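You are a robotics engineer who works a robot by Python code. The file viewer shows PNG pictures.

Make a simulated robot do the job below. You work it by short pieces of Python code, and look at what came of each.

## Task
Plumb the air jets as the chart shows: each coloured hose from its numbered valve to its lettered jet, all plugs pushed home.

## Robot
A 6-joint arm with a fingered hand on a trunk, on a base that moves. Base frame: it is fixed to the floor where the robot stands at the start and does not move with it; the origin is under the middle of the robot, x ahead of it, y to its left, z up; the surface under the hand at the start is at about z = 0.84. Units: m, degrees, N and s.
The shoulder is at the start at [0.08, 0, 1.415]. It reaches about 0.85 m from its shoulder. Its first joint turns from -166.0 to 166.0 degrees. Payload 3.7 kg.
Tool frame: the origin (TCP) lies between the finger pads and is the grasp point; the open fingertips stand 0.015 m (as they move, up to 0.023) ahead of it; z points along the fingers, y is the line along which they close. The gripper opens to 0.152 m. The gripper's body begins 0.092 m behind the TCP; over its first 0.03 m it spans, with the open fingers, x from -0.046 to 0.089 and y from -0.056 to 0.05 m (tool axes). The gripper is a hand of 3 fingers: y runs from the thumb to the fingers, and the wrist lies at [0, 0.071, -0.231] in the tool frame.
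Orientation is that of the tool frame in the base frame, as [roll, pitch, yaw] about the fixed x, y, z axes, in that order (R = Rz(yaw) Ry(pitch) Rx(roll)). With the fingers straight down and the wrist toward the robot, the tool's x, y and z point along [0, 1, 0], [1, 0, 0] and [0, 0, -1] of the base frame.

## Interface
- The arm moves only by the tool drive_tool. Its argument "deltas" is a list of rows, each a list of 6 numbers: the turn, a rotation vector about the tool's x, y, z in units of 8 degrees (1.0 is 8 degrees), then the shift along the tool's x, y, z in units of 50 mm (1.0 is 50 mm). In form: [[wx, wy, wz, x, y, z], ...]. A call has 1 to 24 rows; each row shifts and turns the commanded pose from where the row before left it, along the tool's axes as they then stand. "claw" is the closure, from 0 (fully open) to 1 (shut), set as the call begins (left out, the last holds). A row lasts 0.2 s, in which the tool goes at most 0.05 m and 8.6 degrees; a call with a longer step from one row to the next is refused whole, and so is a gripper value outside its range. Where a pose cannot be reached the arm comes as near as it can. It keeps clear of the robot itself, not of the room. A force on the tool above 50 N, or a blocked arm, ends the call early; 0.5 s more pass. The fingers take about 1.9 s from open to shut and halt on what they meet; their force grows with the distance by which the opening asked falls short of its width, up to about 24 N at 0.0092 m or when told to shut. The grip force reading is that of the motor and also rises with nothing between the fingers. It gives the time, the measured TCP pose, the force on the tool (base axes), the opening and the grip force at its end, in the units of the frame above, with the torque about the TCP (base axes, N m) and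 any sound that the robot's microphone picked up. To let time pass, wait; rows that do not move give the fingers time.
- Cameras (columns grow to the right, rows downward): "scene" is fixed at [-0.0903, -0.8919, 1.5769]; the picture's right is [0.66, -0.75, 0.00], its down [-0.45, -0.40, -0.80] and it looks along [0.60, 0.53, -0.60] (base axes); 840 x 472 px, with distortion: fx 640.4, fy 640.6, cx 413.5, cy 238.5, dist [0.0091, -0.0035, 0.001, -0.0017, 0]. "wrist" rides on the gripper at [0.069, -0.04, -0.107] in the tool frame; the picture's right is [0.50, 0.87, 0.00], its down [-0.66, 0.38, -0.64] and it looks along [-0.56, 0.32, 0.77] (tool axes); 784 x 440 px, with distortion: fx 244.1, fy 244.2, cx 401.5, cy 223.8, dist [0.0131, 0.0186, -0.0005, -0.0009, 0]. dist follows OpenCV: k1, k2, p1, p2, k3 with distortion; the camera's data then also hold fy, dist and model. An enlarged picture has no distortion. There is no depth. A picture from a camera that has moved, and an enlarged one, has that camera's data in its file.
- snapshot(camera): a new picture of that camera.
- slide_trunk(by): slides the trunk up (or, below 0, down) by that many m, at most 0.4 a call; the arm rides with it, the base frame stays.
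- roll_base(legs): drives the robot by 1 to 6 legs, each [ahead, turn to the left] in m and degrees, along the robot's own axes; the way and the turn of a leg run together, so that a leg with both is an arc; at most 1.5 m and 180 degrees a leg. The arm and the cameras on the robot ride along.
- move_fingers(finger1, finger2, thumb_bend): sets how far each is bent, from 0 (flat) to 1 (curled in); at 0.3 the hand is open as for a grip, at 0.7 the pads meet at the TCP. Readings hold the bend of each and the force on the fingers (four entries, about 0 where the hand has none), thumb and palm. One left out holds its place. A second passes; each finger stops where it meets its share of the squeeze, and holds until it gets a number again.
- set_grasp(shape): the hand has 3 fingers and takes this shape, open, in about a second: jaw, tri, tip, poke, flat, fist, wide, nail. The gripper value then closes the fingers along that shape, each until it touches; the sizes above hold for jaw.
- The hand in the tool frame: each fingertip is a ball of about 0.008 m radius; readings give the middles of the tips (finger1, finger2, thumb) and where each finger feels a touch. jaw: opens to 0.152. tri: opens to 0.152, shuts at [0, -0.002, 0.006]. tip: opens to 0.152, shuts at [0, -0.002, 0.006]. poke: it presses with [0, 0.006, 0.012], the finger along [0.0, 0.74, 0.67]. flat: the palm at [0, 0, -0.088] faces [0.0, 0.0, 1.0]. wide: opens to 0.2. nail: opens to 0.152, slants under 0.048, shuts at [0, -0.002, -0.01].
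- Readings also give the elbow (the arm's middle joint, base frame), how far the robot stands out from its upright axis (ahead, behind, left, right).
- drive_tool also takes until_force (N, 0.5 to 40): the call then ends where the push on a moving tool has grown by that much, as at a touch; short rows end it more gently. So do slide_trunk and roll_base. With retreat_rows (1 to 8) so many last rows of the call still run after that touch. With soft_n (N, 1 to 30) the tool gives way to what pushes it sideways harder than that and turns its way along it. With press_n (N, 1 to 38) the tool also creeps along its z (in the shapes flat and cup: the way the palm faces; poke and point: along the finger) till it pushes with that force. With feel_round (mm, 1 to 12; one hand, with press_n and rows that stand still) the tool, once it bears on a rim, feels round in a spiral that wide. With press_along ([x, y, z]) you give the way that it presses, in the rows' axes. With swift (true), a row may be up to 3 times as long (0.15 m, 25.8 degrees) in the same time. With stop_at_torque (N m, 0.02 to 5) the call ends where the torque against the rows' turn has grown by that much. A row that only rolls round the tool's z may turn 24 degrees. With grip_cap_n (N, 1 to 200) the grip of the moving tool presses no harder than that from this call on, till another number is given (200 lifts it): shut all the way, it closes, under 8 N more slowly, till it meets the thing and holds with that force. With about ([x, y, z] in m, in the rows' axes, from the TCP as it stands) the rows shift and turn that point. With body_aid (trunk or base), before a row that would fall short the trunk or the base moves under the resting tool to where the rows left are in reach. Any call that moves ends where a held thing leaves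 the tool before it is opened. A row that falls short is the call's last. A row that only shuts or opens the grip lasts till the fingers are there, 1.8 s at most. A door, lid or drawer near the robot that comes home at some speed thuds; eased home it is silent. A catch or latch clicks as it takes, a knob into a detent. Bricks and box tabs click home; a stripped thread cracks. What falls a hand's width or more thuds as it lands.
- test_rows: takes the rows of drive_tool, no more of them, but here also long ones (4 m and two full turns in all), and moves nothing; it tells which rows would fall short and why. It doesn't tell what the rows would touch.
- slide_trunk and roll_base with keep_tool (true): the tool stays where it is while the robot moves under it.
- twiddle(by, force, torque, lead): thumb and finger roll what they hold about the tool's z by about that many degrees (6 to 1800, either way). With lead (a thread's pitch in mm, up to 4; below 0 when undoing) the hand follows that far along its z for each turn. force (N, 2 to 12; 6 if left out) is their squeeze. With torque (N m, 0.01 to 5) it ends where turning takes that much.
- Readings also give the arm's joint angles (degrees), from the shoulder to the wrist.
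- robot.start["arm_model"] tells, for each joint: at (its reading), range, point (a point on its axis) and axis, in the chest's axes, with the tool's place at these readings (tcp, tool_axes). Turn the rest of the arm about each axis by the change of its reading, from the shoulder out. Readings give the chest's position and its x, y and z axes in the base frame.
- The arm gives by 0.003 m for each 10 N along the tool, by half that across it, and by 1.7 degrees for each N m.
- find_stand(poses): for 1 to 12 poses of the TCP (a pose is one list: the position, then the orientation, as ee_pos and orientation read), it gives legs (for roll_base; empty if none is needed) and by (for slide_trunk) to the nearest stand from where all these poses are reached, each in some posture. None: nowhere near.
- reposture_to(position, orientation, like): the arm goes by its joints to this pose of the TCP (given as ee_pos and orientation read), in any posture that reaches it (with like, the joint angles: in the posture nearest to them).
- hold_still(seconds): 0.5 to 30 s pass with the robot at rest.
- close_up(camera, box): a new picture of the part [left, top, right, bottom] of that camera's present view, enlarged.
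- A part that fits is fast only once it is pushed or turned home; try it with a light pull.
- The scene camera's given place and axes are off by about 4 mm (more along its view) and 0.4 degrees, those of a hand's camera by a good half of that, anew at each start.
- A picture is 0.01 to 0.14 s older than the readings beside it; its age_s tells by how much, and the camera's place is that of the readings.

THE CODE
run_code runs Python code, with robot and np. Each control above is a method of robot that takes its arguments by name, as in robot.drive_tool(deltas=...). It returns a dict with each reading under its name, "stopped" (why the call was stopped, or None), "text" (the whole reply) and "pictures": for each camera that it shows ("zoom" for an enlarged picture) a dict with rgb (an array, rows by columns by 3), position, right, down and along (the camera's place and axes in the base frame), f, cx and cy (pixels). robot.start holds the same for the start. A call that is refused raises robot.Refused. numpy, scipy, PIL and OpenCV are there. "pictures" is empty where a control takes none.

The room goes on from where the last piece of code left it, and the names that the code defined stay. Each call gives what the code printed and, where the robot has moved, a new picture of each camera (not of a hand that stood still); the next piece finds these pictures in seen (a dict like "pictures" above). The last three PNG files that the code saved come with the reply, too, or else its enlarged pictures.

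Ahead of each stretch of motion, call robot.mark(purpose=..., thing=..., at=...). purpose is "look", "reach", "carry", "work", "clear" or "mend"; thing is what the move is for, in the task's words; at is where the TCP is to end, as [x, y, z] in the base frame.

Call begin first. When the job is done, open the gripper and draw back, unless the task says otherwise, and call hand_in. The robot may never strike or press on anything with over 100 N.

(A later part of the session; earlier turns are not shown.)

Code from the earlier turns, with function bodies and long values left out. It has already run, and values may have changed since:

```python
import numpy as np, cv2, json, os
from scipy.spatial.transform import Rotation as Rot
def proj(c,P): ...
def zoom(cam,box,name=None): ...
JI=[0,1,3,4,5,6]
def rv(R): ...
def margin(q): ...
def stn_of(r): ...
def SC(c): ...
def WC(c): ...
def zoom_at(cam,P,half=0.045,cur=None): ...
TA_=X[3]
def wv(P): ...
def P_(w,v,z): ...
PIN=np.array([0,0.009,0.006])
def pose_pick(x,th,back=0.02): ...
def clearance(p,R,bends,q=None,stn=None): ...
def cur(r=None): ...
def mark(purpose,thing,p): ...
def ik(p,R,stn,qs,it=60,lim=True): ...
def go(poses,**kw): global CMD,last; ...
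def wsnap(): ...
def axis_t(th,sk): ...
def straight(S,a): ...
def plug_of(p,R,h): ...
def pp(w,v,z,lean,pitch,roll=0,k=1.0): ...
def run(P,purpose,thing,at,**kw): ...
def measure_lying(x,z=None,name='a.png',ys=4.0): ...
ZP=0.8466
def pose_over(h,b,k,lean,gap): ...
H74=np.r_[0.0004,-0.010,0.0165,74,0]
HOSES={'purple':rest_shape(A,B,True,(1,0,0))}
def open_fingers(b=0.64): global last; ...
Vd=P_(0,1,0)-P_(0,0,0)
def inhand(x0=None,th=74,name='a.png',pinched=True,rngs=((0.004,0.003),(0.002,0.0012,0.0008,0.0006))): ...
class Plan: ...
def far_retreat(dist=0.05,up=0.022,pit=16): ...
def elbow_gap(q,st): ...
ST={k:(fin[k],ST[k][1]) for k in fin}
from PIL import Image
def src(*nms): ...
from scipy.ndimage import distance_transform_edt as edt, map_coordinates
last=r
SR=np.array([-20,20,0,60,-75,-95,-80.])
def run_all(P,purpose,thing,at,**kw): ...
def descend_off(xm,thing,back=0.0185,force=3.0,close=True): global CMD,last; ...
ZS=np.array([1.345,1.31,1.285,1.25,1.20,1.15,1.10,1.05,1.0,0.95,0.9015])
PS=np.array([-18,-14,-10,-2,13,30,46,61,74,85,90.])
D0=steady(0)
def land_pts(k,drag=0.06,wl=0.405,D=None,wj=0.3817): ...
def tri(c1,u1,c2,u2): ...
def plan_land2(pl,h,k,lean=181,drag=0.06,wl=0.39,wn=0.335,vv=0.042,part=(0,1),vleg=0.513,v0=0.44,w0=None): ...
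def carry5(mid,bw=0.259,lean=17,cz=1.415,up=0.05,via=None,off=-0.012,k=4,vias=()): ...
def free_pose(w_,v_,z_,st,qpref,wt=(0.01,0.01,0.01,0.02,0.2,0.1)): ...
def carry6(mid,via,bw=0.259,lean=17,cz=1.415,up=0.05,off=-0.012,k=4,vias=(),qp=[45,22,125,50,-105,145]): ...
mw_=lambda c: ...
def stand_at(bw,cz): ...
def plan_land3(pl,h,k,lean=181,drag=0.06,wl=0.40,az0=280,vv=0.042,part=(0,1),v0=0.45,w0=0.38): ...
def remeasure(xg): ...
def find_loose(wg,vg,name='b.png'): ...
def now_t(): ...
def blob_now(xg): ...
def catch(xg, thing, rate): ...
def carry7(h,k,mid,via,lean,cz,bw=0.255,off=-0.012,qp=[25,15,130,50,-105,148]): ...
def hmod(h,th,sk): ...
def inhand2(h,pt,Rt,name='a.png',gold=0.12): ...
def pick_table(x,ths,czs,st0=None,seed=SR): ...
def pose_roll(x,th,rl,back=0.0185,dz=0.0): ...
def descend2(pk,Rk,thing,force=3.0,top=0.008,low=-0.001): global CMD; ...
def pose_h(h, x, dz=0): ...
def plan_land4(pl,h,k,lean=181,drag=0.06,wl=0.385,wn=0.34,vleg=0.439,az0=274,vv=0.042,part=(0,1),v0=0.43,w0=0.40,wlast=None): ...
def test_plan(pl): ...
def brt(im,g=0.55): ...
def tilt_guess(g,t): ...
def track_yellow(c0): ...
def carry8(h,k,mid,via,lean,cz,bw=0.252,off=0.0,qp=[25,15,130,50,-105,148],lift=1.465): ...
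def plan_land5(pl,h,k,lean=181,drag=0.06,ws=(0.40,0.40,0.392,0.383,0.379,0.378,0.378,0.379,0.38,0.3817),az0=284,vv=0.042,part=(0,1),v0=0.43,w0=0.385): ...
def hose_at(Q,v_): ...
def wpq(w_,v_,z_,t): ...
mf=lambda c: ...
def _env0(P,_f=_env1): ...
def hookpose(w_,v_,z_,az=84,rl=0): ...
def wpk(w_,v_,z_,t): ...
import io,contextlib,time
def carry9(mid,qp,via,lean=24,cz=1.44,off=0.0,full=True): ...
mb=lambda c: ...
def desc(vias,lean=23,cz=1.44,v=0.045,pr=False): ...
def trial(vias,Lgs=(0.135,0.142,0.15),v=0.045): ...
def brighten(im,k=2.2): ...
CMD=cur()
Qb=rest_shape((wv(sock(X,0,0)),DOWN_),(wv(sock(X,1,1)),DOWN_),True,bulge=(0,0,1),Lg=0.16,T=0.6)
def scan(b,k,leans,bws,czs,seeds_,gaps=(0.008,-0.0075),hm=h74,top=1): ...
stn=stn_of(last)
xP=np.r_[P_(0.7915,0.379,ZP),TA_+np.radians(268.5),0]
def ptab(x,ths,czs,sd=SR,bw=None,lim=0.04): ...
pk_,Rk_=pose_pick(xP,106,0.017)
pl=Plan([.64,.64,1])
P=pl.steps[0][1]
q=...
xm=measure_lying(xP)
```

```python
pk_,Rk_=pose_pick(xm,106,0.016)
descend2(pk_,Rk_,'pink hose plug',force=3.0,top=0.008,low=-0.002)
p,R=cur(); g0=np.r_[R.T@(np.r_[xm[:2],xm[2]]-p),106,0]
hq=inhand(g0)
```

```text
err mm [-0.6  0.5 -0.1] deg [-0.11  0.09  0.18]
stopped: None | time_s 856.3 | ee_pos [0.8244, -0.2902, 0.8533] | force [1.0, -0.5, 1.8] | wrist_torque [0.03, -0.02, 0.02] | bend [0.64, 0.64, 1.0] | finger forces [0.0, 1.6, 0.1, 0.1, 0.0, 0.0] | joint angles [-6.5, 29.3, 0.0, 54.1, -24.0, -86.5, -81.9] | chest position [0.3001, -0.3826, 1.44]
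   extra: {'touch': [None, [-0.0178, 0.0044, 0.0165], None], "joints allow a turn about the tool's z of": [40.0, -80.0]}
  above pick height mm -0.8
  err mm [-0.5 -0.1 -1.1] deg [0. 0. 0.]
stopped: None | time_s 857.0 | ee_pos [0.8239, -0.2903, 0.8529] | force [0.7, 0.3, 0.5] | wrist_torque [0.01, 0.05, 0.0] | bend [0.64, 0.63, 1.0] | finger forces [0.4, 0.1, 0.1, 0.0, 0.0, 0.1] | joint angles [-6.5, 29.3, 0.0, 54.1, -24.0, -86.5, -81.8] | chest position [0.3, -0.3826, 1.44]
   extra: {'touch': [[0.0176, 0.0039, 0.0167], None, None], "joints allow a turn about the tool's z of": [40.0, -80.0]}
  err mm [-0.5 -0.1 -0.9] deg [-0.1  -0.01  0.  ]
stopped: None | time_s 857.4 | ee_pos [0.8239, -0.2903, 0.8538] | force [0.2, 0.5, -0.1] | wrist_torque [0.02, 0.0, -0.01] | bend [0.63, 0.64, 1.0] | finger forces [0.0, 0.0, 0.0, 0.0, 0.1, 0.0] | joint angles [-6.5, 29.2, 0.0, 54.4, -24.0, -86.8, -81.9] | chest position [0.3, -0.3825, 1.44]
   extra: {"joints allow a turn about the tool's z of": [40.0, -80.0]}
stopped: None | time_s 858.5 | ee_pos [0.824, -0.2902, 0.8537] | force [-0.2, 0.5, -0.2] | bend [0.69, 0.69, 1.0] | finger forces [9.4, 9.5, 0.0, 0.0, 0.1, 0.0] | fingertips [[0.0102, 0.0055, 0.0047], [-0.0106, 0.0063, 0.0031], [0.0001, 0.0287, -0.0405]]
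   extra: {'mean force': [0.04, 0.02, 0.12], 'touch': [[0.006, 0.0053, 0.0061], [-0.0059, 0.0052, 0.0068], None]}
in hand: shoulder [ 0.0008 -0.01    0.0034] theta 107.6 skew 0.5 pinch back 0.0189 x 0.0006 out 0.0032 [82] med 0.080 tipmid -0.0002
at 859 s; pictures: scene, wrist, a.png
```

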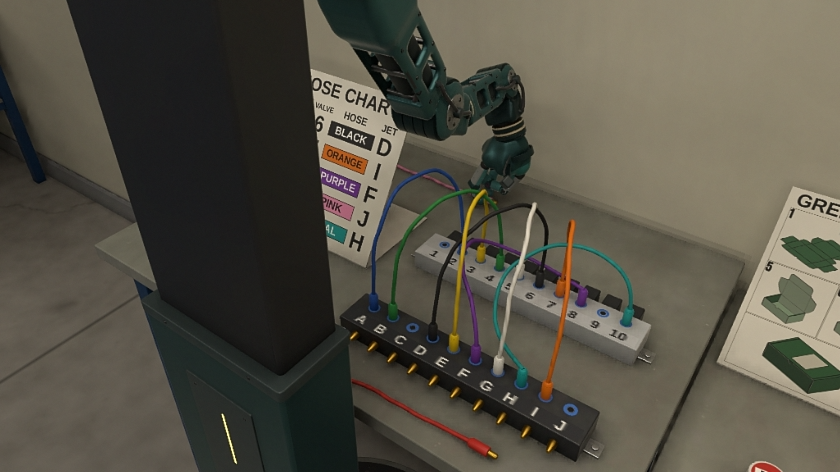

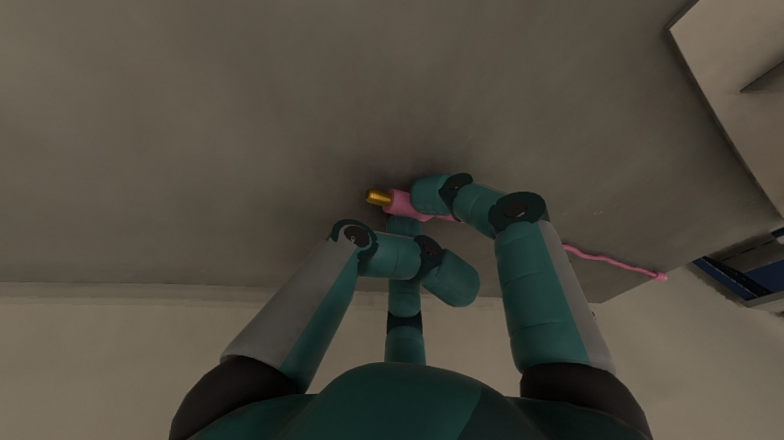

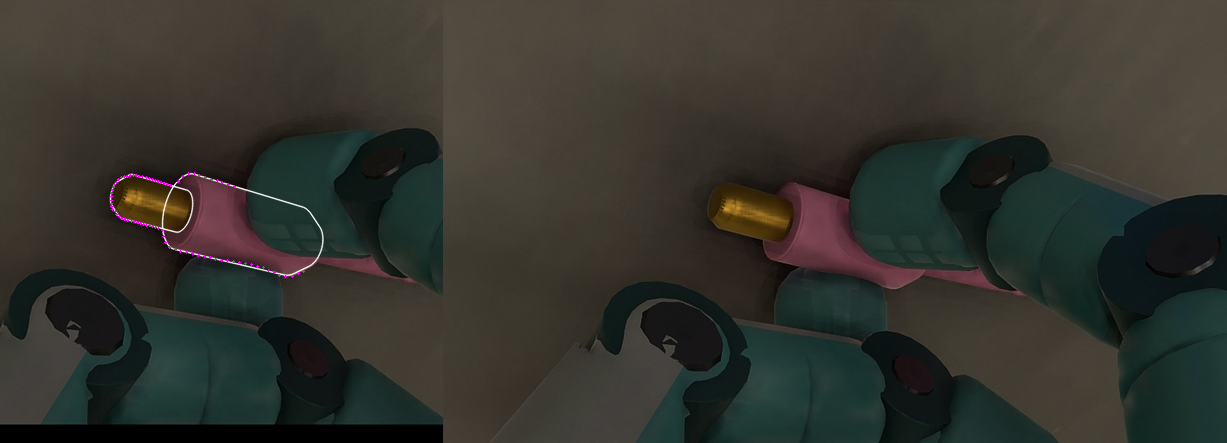

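```python
p,R=CMD; dv=0.54-0.3791
W=[(p+Vd*0.012+[0,0,0.004],R,0.5),(p+Vd*(dv-0.02)+[0,0,0.005],R),(p+Vd*dv+[0,0,0.0008],R,0.5)]
pl=Plan([.69,.69,1]); pl.arm(W,v=0.025,w=6,show=0.04); P=pl.steps[0][1]; print(pl.ok)
xs_=np.array(xm); xs_[:3]+=Vd*dv; ptab(xs_,(106,96,86,74),(1.44,))
assert pl.ok
r=run(P,'carry','pink hose plug, out from behind the chart',P[-1][0])
hq=inhand(hq)
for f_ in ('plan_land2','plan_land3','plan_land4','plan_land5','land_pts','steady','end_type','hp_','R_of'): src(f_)
```

```text
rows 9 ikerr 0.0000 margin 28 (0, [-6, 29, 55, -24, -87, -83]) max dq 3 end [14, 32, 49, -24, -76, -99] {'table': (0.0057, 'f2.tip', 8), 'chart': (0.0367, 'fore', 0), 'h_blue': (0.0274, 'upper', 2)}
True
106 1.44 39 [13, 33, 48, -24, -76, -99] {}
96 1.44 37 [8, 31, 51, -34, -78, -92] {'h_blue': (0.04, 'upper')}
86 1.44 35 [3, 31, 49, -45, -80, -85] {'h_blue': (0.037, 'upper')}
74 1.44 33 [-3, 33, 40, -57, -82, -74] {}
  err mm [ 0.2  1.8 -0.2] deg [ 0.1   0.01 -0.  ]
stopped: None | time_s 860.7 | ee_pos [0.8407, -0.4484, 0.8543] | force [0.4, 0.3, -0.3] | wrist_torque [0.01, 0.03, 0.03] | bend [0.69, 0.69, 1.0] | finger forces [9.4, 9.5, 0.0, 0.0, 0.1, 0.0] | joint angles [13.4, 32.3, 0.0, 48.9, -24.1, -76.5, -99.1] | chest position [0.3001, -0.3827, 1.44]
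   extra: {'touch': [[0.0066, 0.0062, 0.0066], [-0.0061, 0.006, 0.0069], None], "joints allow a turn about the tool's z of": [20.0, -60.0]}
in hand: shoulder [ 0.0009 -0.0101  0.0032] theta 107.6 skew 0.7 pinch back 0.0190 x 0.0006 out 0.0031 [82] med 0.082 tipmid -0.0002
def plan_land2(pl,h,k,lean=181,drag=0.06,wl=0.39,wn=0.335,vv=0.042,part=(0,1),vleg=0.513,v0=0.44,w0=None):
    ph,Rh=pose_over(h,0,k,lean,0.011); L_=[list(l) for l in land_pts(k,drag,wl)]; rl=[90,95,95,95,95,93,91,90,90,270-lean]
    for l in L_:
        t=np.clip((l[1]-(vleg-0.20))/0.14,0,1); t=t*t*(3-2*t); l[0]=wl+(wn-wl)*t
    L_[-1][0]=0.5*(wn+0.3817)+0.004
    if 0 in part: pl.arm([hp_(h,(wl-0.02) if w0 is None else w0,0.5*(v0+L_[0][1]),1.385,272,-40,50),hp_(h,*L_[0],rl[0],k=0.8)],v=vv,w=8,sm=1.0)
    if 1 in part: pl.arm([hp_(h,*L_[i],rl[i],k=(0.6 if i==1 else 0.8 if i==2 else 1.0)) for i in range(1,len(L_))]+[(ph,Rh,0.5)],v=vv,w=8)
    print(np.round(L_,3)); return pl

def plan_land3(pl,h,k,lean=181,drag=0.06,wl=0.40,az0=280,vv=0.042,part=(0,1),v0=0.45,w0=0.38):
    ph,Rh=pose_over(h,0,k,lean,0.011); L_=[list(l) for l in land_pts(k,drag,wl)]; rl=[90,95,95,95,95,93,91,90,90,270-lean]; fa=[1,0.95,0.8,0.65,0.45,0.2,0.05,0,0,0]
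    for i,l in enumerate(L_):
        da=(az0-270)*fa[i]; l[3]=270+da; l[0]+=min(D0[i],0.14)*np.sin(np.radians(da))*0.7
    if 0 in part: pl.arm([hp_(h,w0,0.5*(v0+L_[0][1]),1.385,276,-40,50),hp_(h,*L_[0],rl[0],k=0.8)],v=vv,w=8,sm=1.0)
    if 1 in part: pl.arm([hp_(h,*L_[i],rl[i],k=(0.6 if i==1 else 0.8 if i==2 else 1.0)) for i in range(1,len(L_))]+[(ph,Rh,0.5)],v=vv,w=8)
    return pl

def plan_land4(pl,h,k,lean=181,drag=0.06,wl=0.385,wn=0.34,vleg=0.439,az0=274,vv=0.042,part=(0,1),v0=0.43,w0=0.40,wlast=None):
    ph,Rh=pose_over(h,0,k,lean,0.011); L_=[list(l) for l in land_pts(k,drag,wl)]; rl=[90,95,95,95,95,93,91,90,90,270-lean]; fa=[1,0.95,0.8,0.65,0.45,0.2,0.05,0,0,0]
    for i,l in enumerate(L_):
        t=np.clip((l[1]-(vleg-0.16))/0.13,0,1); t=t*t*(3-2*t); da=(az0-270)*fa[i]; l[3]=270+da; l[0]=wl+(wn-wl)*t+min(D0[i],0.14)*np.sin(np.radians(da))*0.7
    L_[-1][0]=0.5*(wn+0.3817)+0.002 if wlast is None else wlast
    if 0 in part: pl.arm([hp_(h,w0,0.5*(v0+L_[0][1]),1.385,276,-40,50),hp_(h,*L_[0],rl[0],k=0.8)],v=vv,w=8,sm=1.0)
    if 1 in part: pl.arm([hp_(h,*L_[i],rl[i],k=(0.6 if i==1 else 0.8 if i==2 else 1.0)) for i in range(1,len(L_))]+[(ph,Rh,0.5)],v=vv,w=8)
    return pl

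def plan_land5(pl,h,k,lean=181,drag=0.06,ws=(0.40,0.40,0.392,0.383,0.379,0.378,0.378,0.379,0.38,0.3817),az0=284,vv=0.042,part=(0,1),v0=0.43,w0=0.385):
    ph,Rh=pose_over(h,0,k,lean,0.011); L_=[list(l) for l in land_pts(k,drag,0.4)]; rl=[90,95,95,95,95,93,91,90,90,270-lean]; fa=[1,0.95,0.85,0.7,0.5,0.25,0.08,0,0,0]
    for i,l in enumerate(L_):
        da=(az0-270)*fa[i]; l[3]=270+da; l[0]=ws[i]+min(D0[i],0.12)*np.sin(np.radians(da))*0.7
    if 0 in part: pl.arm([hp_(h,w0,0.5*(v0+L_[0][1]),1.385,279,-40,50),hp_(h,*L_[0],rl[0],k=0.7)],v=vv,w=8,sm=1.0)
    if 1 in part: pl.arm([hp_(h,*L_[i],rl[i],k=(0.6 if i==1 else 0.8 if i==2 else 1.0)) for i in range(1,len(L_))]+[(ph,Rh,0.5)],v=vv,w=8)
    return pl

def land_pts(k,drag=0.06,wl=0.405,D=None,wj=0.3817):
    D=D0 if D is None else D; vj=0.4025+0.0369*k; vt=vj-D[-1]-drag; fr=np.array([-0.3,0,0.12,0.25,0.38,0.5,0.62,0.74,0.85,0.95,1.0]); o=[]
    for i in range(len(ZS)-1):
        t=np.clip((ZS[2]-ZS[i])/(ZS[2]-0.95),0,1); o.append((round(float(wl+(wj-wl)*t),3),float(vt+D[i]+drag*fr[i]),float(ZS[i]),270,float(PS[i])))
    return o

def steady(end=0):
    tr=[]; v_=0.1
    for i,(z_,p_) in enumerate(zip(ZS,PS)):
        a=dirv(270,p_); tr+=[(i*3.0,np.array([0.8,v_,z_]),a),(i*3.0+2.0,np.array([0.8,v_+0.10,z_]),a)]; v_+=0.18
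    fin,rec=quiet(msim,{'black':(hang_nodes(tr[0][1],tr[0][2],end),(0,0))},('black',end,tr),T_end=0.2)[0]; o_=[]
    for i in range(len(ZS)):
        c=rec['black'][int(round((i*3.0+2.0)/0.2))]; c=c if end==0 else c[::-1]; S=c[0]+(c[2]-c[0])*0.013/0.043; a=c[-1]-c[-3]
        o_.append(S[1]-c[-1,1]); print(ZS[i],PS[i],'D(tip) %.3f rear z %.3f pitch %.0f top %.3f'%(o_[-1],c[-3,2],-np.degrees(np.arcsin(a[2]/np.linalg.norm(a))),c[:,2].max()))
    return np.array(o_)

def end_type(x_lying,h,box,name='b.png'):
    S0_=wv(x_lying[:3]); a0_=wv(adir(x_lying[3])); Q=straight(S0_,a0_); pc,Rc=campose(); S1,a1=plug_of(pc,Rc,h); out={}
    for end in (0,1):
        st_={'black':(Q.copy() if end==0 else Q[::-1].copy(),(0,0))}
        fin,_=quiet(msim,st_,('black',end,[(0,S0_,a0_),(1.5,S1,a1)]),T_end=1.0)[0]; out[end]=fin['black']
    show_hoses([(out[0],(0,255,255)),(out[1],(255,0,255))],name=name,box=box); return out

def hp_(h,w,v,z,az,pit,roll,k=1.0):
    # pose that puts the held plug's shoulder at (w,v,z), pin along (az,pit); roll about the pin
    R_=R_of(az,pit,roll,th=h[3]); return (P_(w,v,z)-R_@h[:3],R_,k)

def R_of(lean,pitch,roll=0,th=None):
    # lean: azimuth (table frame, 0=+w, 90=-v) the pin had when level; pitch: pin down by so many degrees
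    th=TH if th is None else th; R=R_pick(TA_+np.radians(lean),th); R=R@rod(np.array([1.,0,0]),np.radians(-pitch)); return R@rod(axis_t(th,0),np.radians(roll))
at 861 s; pictures: scene, wrist, a.png
```

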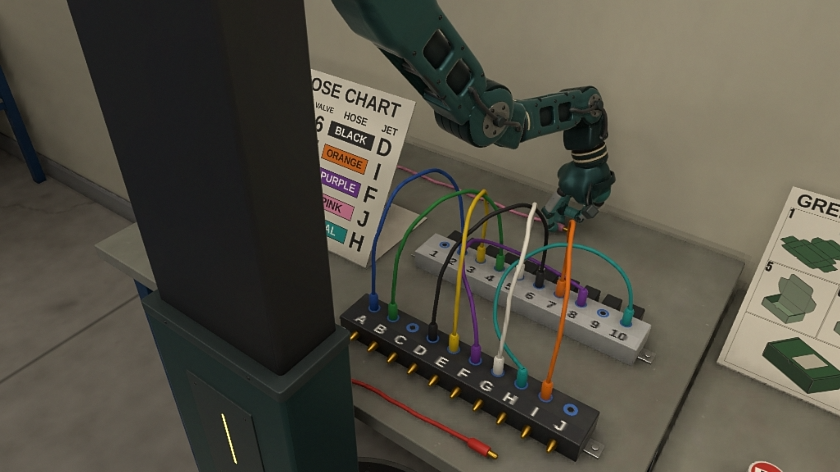

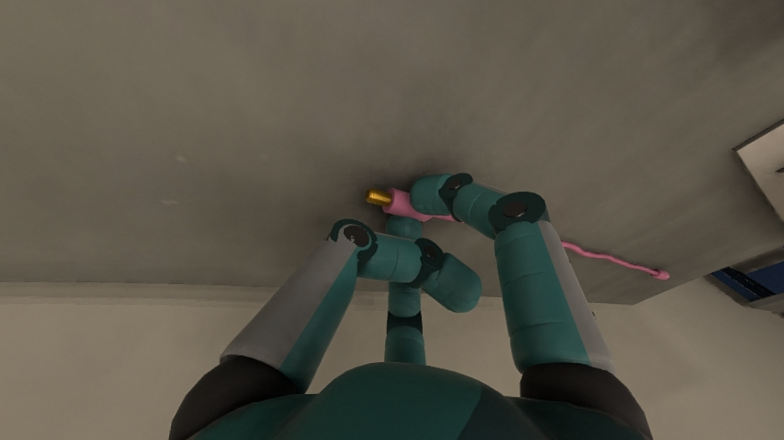

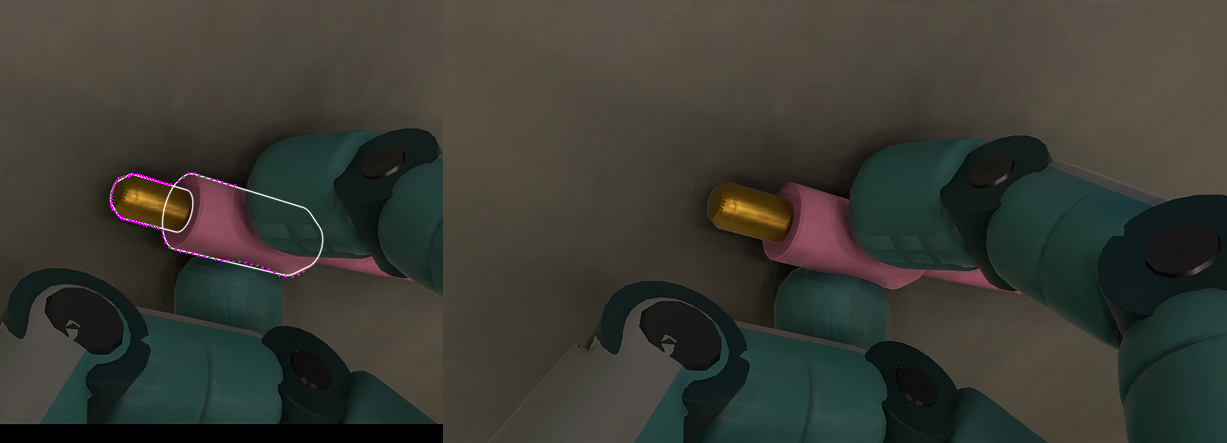

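```python
p,R=cur(); S_=p+R@hq[:3]; a_=R@axis_t(hq[3],hq[4]); xs_=np.r_[S_[:2],0.8486,xm[3],0]; print(wv(S_),wv(a_))
pk_,Rk_=pose_pick(xs_,74,0.0185); mark('reach','pink hose plug, new grip for the jet',pk_)
open_fingers(0.64); CMD=cur(); p,R=CMD; c0=p+R@PIN; c1=pk_+Rk_@PIN+[0,0,0.009]; d_=rv(Rk_@R.T); P=[]
for s,sz in ((0.1,0.35),(0.33,0.7),(0.58,0.9),(0.83,1),(1,1)):
    R_=Rot.from_rotvec(d_*s).as_matrix()@R; P.append((c0+(c1-c0)*np.array([s,s,sz])-R_@PIN,R_))
go(P)
xm=measure_lying(xs_,z=0.8482,name='b.png')
descend_off(xm,'pink hose plug')
h=inhand(H74)
```

```text
[0.7892 0.5412 0.8484] [-0.0211  0.9993  0.0298]
stopped: None | time_s 861.7 | ee_pos [0.8409, -0.4486, 0.8545] | force [-0.7, 1.2, 1.1] | bend [0.64, 0.64, 1.0] | finger forces [0.1, 0.1, 0.0, 0.0, 0.0, 0.0]
   extra: {'mean force': [0.07, 0.14, 0.24]}
  err mm [-1.1  0.3 -1. ] deg [-0.11  0.09  0.18]
stopped: None | time_s 863.7 | ee_pos [0.8385, -0.4455, 0.8668] | force [0.8, 0.3, -0.8] | wrist_torque [-0.01, -0.01, 0.0] | bend [0.64, 0.64, 1.0] | finger forces [0.1, 0.0, 0.1, 0.1, 0.0, 0.0] | joint angles [-2.7, 30.5, 0.0, 46.3, -56.3, -84.5, -77.8] | chest position [0.3001, -0.3823, 1.44]
   extra: {"joints allow a turn about the tool's z of": [30.0, -70.0]}
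plug [0.7902 0.5396 0.8462] yaw 269.5 shift mm [ 0.8  1.7 -2.4] [96] 0.071
delta mm [ 2.4 -2.  -9.9]
  err mm [-3.  -2.6  2.7] deg [-0.11  0.09  0.18]
stopped: stopped in row 9: the held thing left the tool; the commanded pose is now the measured one | time_s 866.7 | ee_pos [0.8388, -0.4461, 0.8581] | force [-0.5, 0.3, 0.9] | wrist_torque [0.0, 0.03, -0.03] | bend [0.63, 0.64, 1.0] | finger forces [0.8, 0.1, 0.0, 0.1, 0.0, 0.1] | joint angles [-2.8, 32.1, 0.0, 41.3, -56.6, -82.7, -74.9] | chest position [0.2999, -0.3825, 1.44]
   extra: {'touch': [[0.0139, 0.0139, 0.016], None, None], "joints allow a turn about the tool's z of": [20.0, -80.0], 'a touch in row 8; it went on from row 9': '', 'stopped in row 9': 'the held thing left the tool; the commanded pose is now the measured one'}
  err mm [ 0.2  0.  -0.9] deg [0. 0. 0.]
stopped: None | time_s 867.3 | ee_pos [0.839, -0.4461, 0.8579] | force [0.1, 0.1, -0.1] | wrist_torque [-0.03, 0.01, -0.02] | bend [0.65, 0.64, 1.0] | finger forces [0.1, 0.0, 0.0, 0.1, 0.1, 0.0] | joint angles [-2.8, 32.1, 0.0, 41.2, -56.6, -82.7, -74.8] | chest position [0.3001, -0.3826, 1.44]
   extra: {"joints allow a turn about the tool's z of": [20.0, -80.0]}
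  above pick height mm 1.9 lateral [-1.1  0.2]
stopped: None | time_s 868.4 | ee_pos [0.839, -0.446, 0.8581] | force [-0.4, -0.8, 0.0] | bend [0.66, 0.7, 1.0] | finger forces [12.0, 11.7, 0.0, 0.0, 0.0, 0.1] | fingertips [[0.0141, 0.0076, 0.0064], [-0.0098, 0.0049, 0.0033], [0.0002, 0.029, -0.0421]]
   extra: {'mean force': [0.24, 0.11, 0.4], 'touch': [[0.0077, 0.0078, 0.0077], [-0.0039, 0.0059, 0.0059], None]}
in hand: shoulder [ 0.0032 -0.0087  0.0127] theta 70.8 skew 2.1 pinch back 0.0190 x 0.0024 out 0.0005 [94] med 0.079 tipmid 0.0022
at 868 s; pictures: scene, wrist, b.png, a.png
```

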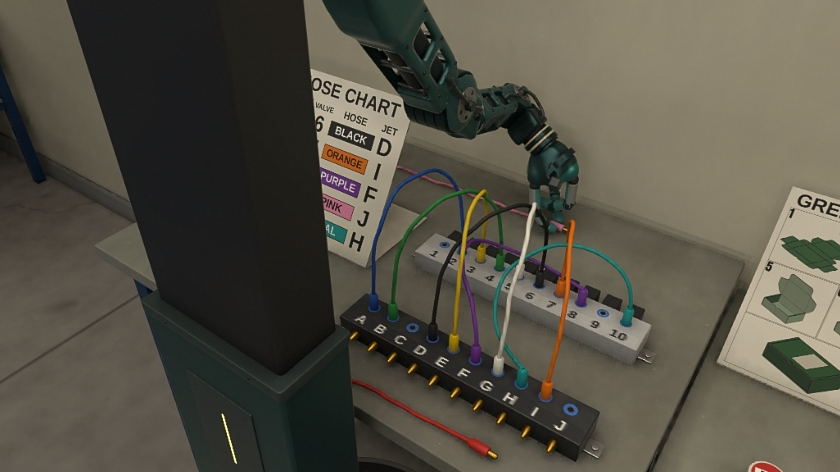

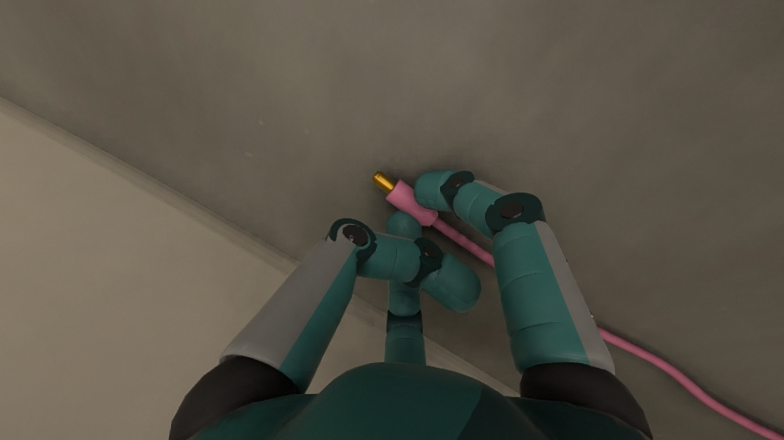

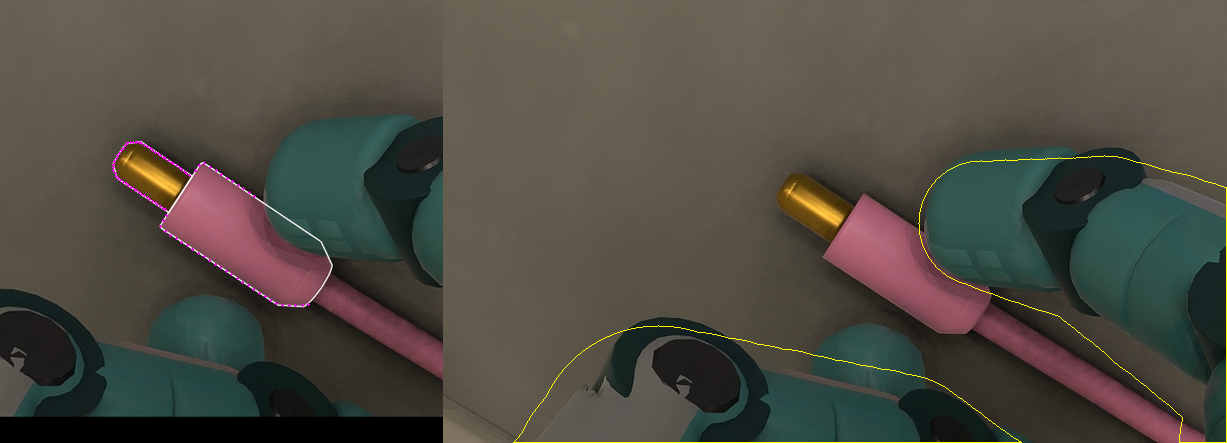

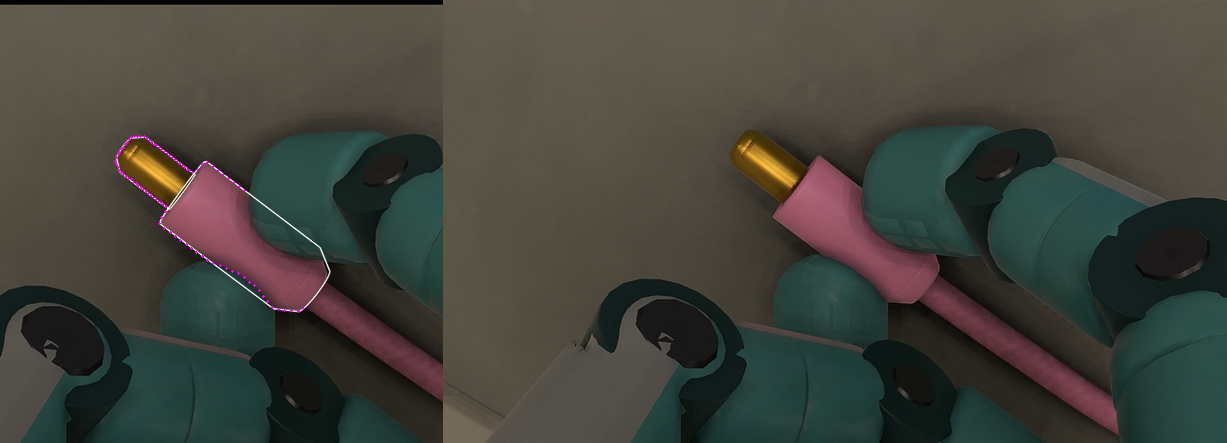

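```python
print(np.round(D0,3),ZS,PS); print(np.round(land_pts(9,0.06,0.32),3))
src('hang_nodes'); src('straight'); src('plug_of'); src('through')
zs3=zoom('scene',(330,130,520,330)); zs3=SC(zs3)
im=zs3['rgb'].copy()
for dv_,col in ((0,(255,0,255)),(-0.01,(0,255,255)),(-0.02,(255,255,0))):
    Q_=Qb.copy(); Q_[:,1]+=dv_*np.clip((Q_[:,2]-0.9075)/0.165,0,1); cv2.polylines(im,[proj(zs3,np.array([P_(*q_) for q_ in Q_])).astype(np.int32)],False,col,1,cv2.LINE_AA)
Image.fromarray(im).save('a.png')
```

```text
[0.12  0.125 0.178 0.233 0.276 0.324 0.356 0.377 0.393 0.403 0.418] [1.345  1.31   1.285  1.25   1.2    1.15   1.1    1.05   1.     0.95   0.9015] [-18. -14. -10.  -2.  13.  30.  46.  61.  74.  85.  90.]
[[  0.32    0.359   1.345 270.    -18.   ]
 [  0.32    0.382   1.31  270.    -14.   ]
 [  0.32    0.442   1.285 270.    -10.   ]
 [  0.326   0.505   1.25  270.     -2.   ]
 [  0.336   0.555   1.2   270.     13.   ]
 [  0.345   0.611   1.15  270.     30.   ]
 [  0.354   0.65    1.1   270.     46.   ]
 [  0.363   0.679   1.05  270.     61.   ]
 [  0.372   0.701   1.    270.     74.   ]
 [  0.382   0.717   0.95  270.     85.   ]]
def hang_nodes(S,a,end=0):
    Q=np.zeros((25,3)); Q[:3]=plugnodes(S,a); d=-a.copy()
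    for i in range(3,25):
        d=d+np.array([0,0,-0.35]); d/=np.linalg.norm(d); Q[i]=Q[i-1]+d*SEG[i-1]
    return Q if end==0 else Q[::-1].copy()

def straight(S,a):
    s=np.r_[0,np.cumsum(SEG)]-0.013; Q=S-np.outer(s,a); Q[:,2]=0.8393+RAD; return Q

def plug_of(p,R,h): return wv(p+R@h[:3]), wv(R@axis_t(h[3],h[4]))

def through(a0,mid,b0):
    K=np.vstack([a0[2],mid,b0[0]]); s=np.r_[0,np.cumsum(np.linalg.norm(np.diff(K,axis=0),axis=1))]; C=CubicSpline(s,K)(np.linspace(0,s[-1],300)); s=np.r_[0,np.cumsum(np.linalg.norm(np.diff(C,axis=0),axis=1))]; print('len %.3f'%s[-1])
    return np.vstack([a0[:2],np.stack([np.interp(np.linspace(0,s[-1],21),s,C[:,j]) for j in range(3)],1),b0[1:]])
at 868 s; pictures: a.png
```

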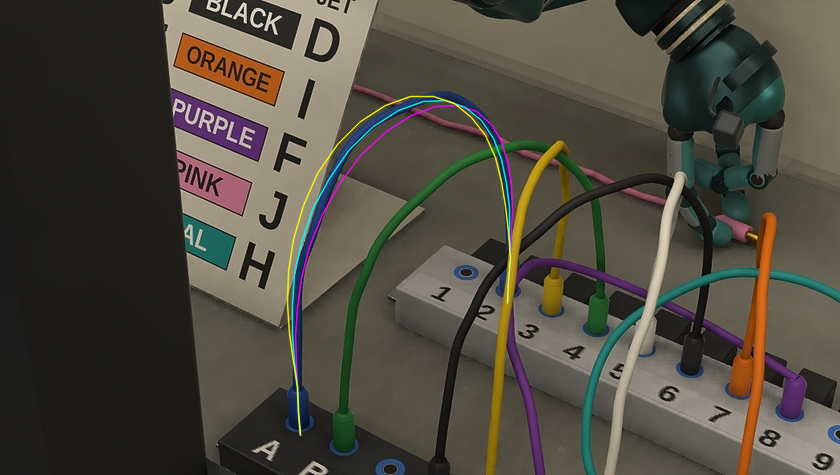

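```python
Qb[:,1]+=-0.008*np.clip((Qb[:,2]-0.9075)/0.165,0,1); HOSES['blue']=Qb; ST['blue']=(Qb,(1,1))
stn=stn_of(last); p,R=CMD; c=wv(p+R@PIN); print(c)
S1,a1=plug_of(p,R,h); STp={'pink':(straight(S1,a1),(0,0))}
def plan_lift(vh=0.39,wh=0.775,zh=1.385,vm=0.50):
    pl=Plan([.68,.69,1])
    pl.arm([pp(c[0],c[1],c[2]+0.03,270,-3,k=0.6),pp(c[0]-0.005,c[1]-0.01,1.03,271,-22),pp(0.5*(c[0]+wh),vm,1.22,273,-45),pp(wh,vh,zh,275,-60,k=0.7)],v=0.045,w=8,sm=1.0); return pl
for bw in (-0.14,-0.18,-0.22):
    print('=== base',bw); pl=plan_lift(); pl.roll(bw); plan_land2(pl,h,9,wl=0.318,wn=0.33,vleg=0.698,v0=0.39,w0=0.5*(0.775-0.259+bw+0.318),drag=0.05); print(pl.ok,'elbow %.3f'%min(elbow_gap(f_[3],f_[4]) for f_ in pl.fr))
```

```text
[0.7888 0.5228 0.8498]
=== base -0.14
rows 17 ikerr 0.0000 margin 11 (5, [-14, 28, 78, -84, -104, -104]) max dq 8 end [-34, 47, 85, -127, -91, -139] {'table': (0.0199, 'f1.tip', 0), 'chart': (0.0082, 'fore', 4)}
ride {} 
rows 15 ikerr 0.0000 margin 8 (14, [-47, 7, 139, -110, -85, -66]) max dq 8 end [-47, 7, 139, -110, -85, -66] {}
rows 21 ikerr 0.0000 margin 6 (5, [-18, -13, 141, -84, -77, -34]) max dq 13 end [53, 21, 59, 27, -63, -65] {'plugI': (0.0145, 'f1.tip', 20), 'h_orange': (0.0065, 'f1.1', 20)}
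[[  0.318   0.372   1.345 270.    -18.   ]
 [  0.318   0.392   1.31  270.    -14.   ]
 [  0.318   0.451   1.285 270.    -10.   ]
 [  0.318   0.512   1.25  270.     -2.   ]
 [  0.323   0.562   1.2   270.     13.   ]
 [  0.329   0.616   1.15  270.     30.   ]
 [  0.33    0.654   1.1   270.     46.   ]
 [  0.33    0.681   1.05  270.     61.   ]
 [  0.33    0.703   1.    270.     74.   ]
 [  0.36    0.718   0.95  270.     85.   ]]
True elbow 0.085
=== base -0.18
rows 17 ikerr 0.0000 margin 11 (5, [-14, 28, 78, -84, -104, -104]) max dq 8 end [-34, 47, 85, -127, -91, -139] {'table': (0.0199, 'f1.tip', 0), 'chart': (0.0082, 'fore', 4)}
ride {} 
rows 15 ikerr 0.0000 margin 14 (13, [-41, 12, 133, -106, -82, -67]) max dq 8 end [-41, 11, 133, -106, -83, -63] {}
rows 21 ikerr 0.0000 margin 12 (5, [-15, -7, 135, -82, -74, -35]) max dq 12 end [49, 27, 49, 27, -58, -63] {'plugI': (0.0145, 'f1.tip', 20), 'h_orange': (0.0065, 'f1.1', 20)}
[[  0.318   0.372   1.345 270.    -18.   ]
 [  0.318   0.392   1.31  270.    -14.   ]
 [  0.318   0.451   1.285 270.    -10.   ]
 [  0.318   0.512   1.25  270.     -2.   ]
 [  0.323   0.562   1.2   270.     13.   ]
 [  0.329   0.616   1.15  270.     30.   ]
 [  0.33    0.654   1.1   270.     46.   ]
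 [  0.33    0.681   1.05  270.     61.   ]
 [  0.33    0.703   1.    270.     74.   ]
 [  0.36    0.718   0.95  270.     85.   ]]
True elbow 0.127
=== base -0.22
rows 17 ikerr 0.0000 margin 11 (5, [-14, 28, 78, -84, -104, -104]) max dq 8 end [-34, 47, 85, -127, -91, -139] {'table': (0.0199, 'f1.tip', 0), 'chart': (0.0082, 'fore', 4)}
ride {} 
rows 15 ikerr 0.0000 margin 20 (12, [-37, 18, 127, -103, -80, -71]) max dq 8 end [-36, 15, 126, -102, -80, -60] {}
rows 21 ikerr 0.0000 margin 19 (5, [-12, 0, 128, -81, -72, -35]) max dq 14 end [45, 36, 32, 29, -49, -64] {'plugI': (0.0145, 'f1.tip', 20), 'h_orange': (0.0065, 'f1.1', 20)}
[[  0.318   0.372   1.345 270.    -18.   ]
 [  0.318   0.392   1.31  270.    -14.   ]
 [  0.318   0.451   1.285 270.    -10.   ]
 [  0.318   0.512   1.25  270.     -2.   ]
 [  0.323   0.562   1.2   270.     13.   ]
 [  0.329   0.616   1.15  270.     30.   ]
 [  0.33    0.654   1.1   270.     46.   ]
 [  0.33    0.681   1.05  270.     61.   ]
 [  0.33    0.703   1.    270.     74.   ]
 [  0.36    0.718   0.95  270.     85.   ]]
True elbow 0.167
at 868 s; pictures: none, as the robot has not moved
```

```python
def plan_lift(vh=0.39,wh=0.775,zh=1.385):
    pl=Plan([.68,.69,1])
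    pl.arm([pp(c[0],c[1]+0.008,c[2]+0.03,270,-1,k=0.6),pp(c[0]-0.004,0.555,1.03,271,-14),pp(0.78,0.52,1.22,273,-38),pp(wh,vh,zh,275,-60,k=0.65)],v=0.045,w=8,sm=1.0); return pl
pl=plan_lift(); pl.roll(-0.17); plan_land2(pl,h,9,wl=0.318,wn=0.33,vleg=0.698,v0=0.39,w0=0.335,drag=0.05)
STa=dict(ST); STa['pink']=STp['pink']
fin=pl.sim(STa,'pink',0,h,Lg=0.142); print(np.round(fin['pink'][::3],3),np.round(fin['pink'][-3:],3))
pl1=plan_lift(); f1=pl1.sim(STp,'pink',0,h,png='b.png'); print(np.round(f1['pink'][::3],3))
```

```text
rows 18 ikerr 0.0000 margin 14 (6, [-9, 28, 88, -82, -101, -115]) max dq 9 end [-34, 47, 85, -127, -91, -139] {'table': (0.0194, 'f1.tip', 0), 'h_blue': (0.0176, 'upper', 3)}
ride {} 
rows 15 ikerr 0.0000 margin 13 (14, [-43, 10, 134, -107, -83, -64]) max dq 8 end [-43, 10, 134, -107, -83, -64] {}
rows 21 ikerr 0.0000 margin 10 (5, [-15, -8, 137, -83, -75, -35]) max dq 12 end [50, 26, 52, 27, -59, -64] {'plugI': (0.0145, 'f1.tip', 20), 'h_orange': (0.0065, 'f1.1', 20)}
[[  0.318   0.372   1.345 270.    -18.   ]
 [  0.318   0.392   1.31  270.    -14.   ]
 [  0.318   0.451   1.285 270.    -10.   ]
 [  0.318   0.512   1.25  270.     -2.   ]
 [  0.323   0.562   1.2   270.     13.   ]
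 [  0.329   0.616   1.15  270.     30.   ]
 [  0.33    0.654   1.1   270.     46.   ]
 [  0.33    0.681   1.05  270.     61.   ]
 [  0.33    0.703   1.    270.     74.   ]
 [  0.36    0.718   0.95  270.     85.   ]]
  touches: {'teal/orange': (0.0, 18.1), 'purple/white': (0.0, 18.1), 'purple/black': (0.0, 0.0), 'purple/orange': (0.0, 0.5), 'black/yellow': (0.0, 18.1), 'black/white': (0.0, 0.4), 'green/yellow': (0.0, 18.1), 'purple/green': (0.1, 18.1), 'orange/black': (0.1, 7.1), 'teal/black': (0.4, 18.1), 'orange/white': (0.8, 18.1), 'blue/pink': (6.1, 14.0), 'teal/white': (11.0, 18.1), 'green/pink': (14.5, 18.1)} T 16.6 max moment 0.0711
[[0.381 0.735 0.889]
 [0.381 0.729 0.953]
 [0.375 0.675 0.985]
 [0.369 0.61  0.982]
 [0.365 0.547 0.966]
 [0.366 0.485 0.943]
 [0.379 0.43  0.912]
 [0.407 0.389 0.869]
 [0.435 0.339 0.843]] [[0.417 0.376 0.855]
 [0.426 0.357 0.849]
 [0.435 0.339 0.843]]
rows 18 ikerr 0.0000 margin 14 (6, [-9, 28, 88, -82, -101, -115]) max dq 9 end [-34, 47, 85, -127, -91, -139] {'table': (0.0194, 'f1.tip', 0), 'h_blue': (0.0176, 'upper', 3)}
  touches: {} T 4.1 max moment 0.0461
[[0.773 0.408 1.411]
 [0.772 0.374 1.356]
 [0.772 0.357 1.293]
 [0.772 0.349 1.228]
 [0.772 0.346 1.163]
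 [0.772 0.345 1.098]
 [0.772 0.344 1.032]
 [0.772 0.343 0.967]
 [0.772 0.343 0.902]]
at 868 s; pictures: a.png, b.png
```

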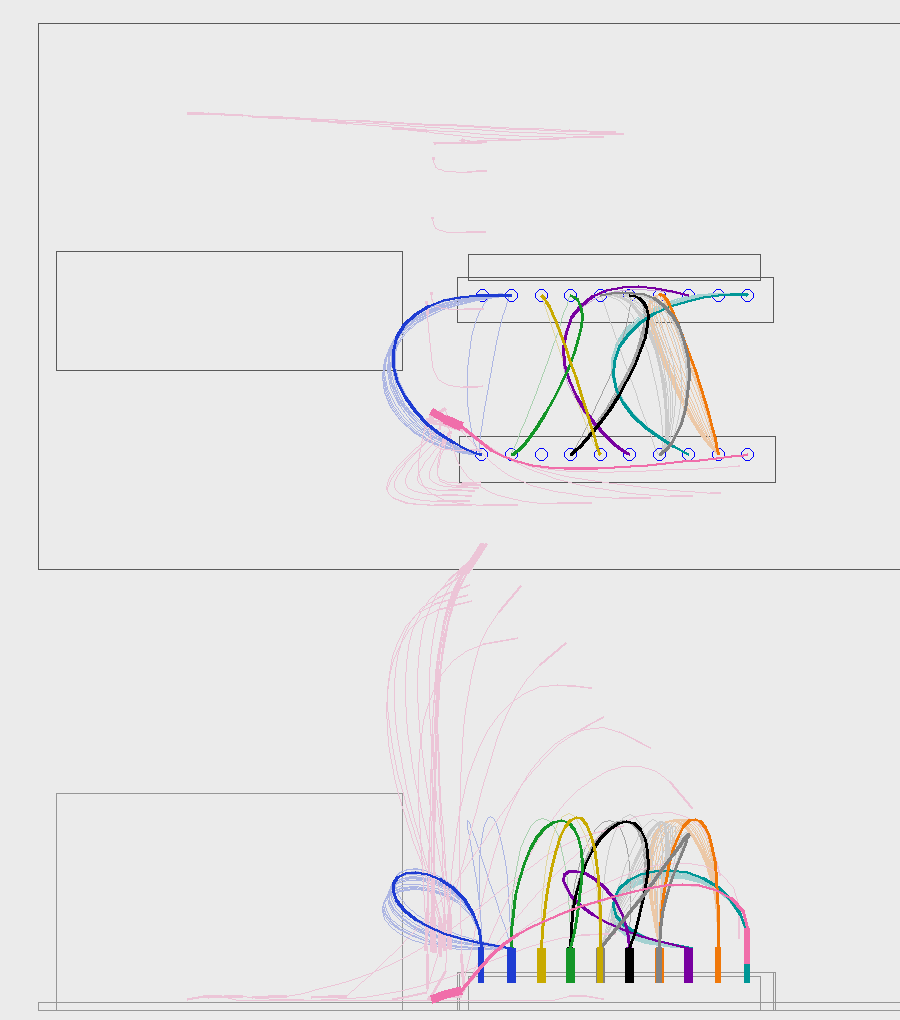

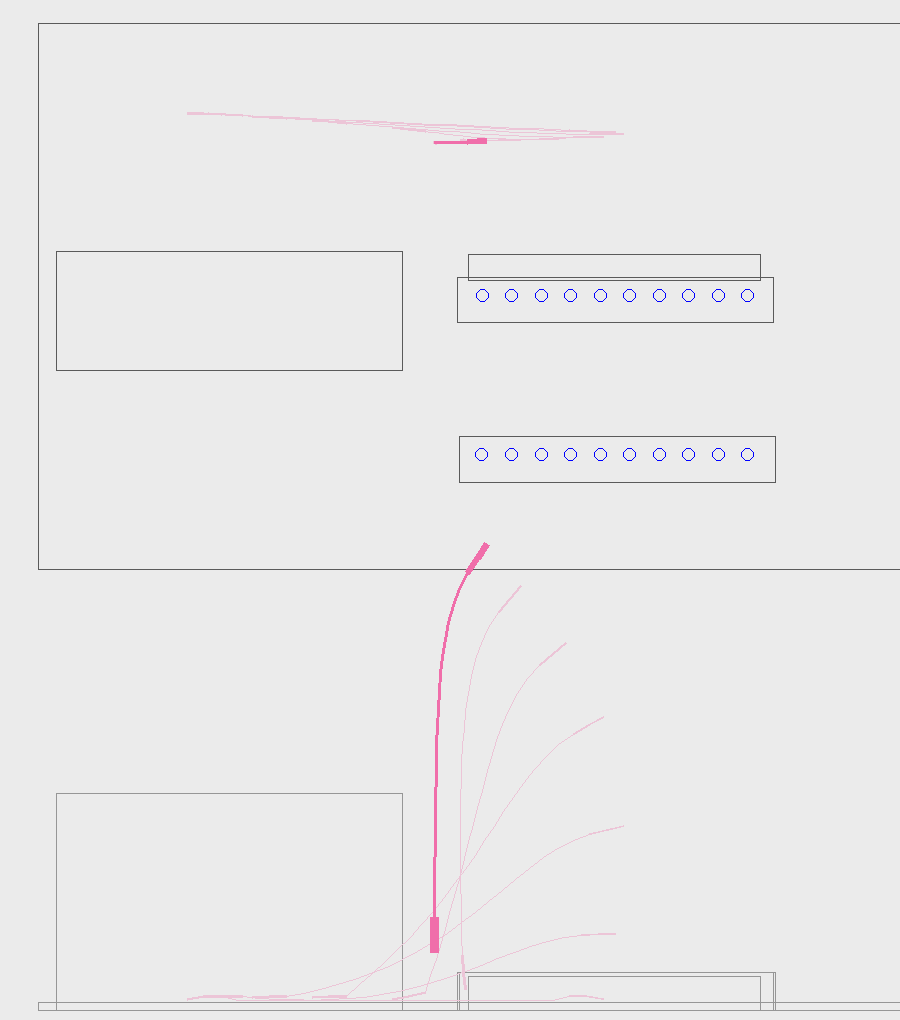

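```python
pl=plan_lift(vh=0.40); P=pl.steps[0][1]; assert pl.ok
tgtJ=pose_over(h,0,9,181,0.011)[0]
r=run(P,'carry','pink hose to jet J',tgtJ)
time.sleep(1.5)
cw=WC(wsnap()); zs4=zoom_at('scene',P_(0.775,0.35,0.98),0.16)
Image.fromarray(zs4['rgb']).save('b.png')
h=inhand(h)
```

```text
rows 18 ikerr 0.0000 margin 14 (6, [-9, 28, 88, -82, -101, -115]) max dq 9 end [-33, 46, 86, -127, -90, -139] {'table': (0.0191, 'f1.tip', 0), 'h_blue': (0.0177, 'upper', 3)}
  err mm [ 2.5 -1.7  2. ] deg [ 0.18  0.14 -0.2 ]
stopped: None | time_s 872.6 | ee_pos [0.8138, -0.3164, 1.3972] | force [-0.3, 0.0, -0.7] | wrist_torque [0.02, 0.02, 0.0] | bend [0.66, 0.7, 1.0] | finger forces [10.7, 11.6, 0.0, 0.1, 0.0, 0.1] | joint angles [-32.3, 46.8, 0.0, 86.2, -126.3, -89.8, -139.3] | chest position [0.3012, -0.3832, 1.4413]
   extra: {'touch': [[0.0077, 0.0075, 0.0073], [-0.0043, 0.007, 0.0068], None], "joints allow a turn about the tool's z of": [40.0, -30.0]}
in hand: shoulder [ 0.0029 -0.009   0.0126] theta 70.2 skew 0.2 pinch back 0.0191 x 0.0029 out 0.0001 [93] med 0.094 tipmid 0.0026
at 874 s; pictures: scene, wrist, b.png, a.png
```

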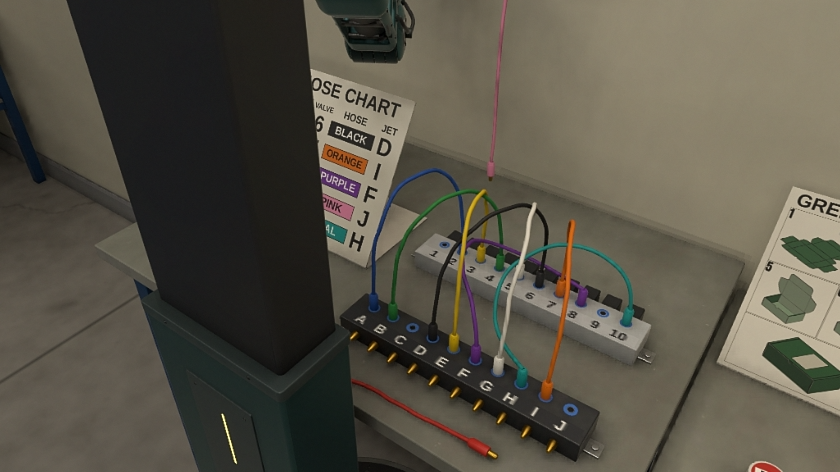

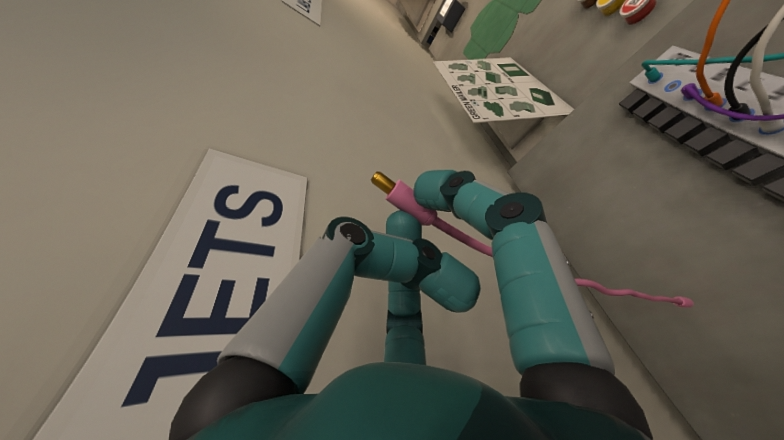

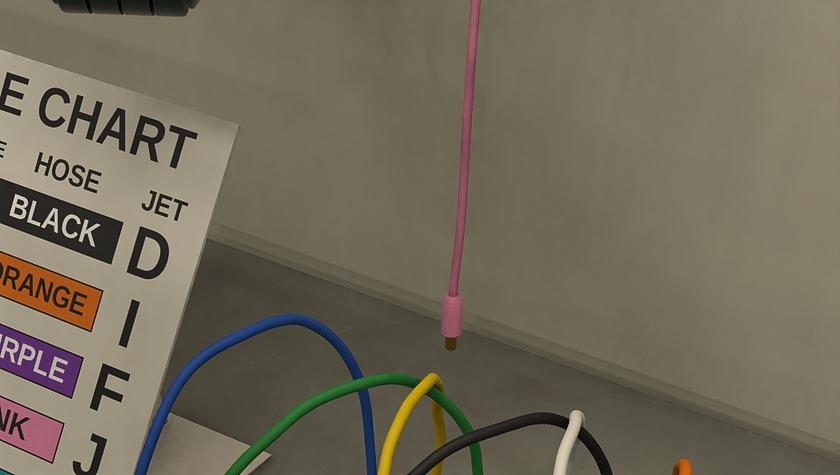

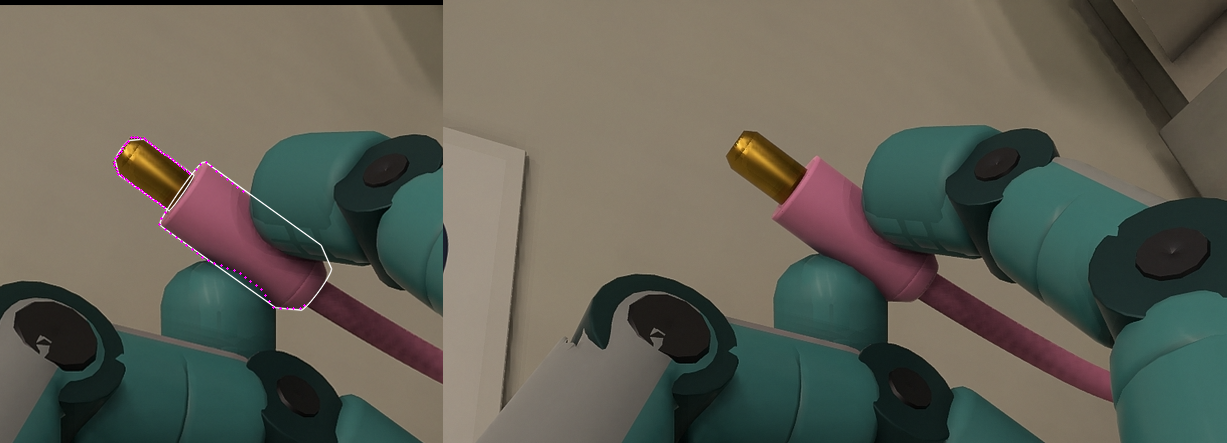

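```python
def pink_mask(c): 
    hsv=cv2.cvtColor(c['rgb'],cv2.COLOR_RGB2HSV); return ((hsv[...,0]>160)|(hsv[...,0]<2))&(hsv[...,1]>70)&(hsv[...,2]>50)
def hang_pos(wg,vg,zg=0.925,hw=0.07):
    zs_=zoom_at('scene',P_(wg,vg,zg),hw); zw_=zoom_at('wrist',P_(wg,vg,zg),hw); o=[]
    for c_ in (zs_,zw_):
        d=edt(pink_mask(c_)); m=d>0.8*d.max(); yy,xx=np.nonzero(m); o.append((xx.mean(),yy.mean()))
    Image.fromarray(np.hstack([cv2.resize(zs_['rgb'],(600,400)),cv2.resize(zw_['rgb'],(600,400))])).save('a.png')
    P3,e_=tri(zs_,o[0],zw_,o[1]); print(np.round(P3,4),round(e_*1000,1)); return P3
for i in range(3):
    hp=hang_pos(0.775,0.353); time.sleep(0.4)
```

```text
[0.7809 0.3763 0.9272] 0.5
[0.7809 0.3763 0.9273] 0.5
[0.7809 0.3763 0.9273] 0.5
at 874 s; pictures: a.png
```

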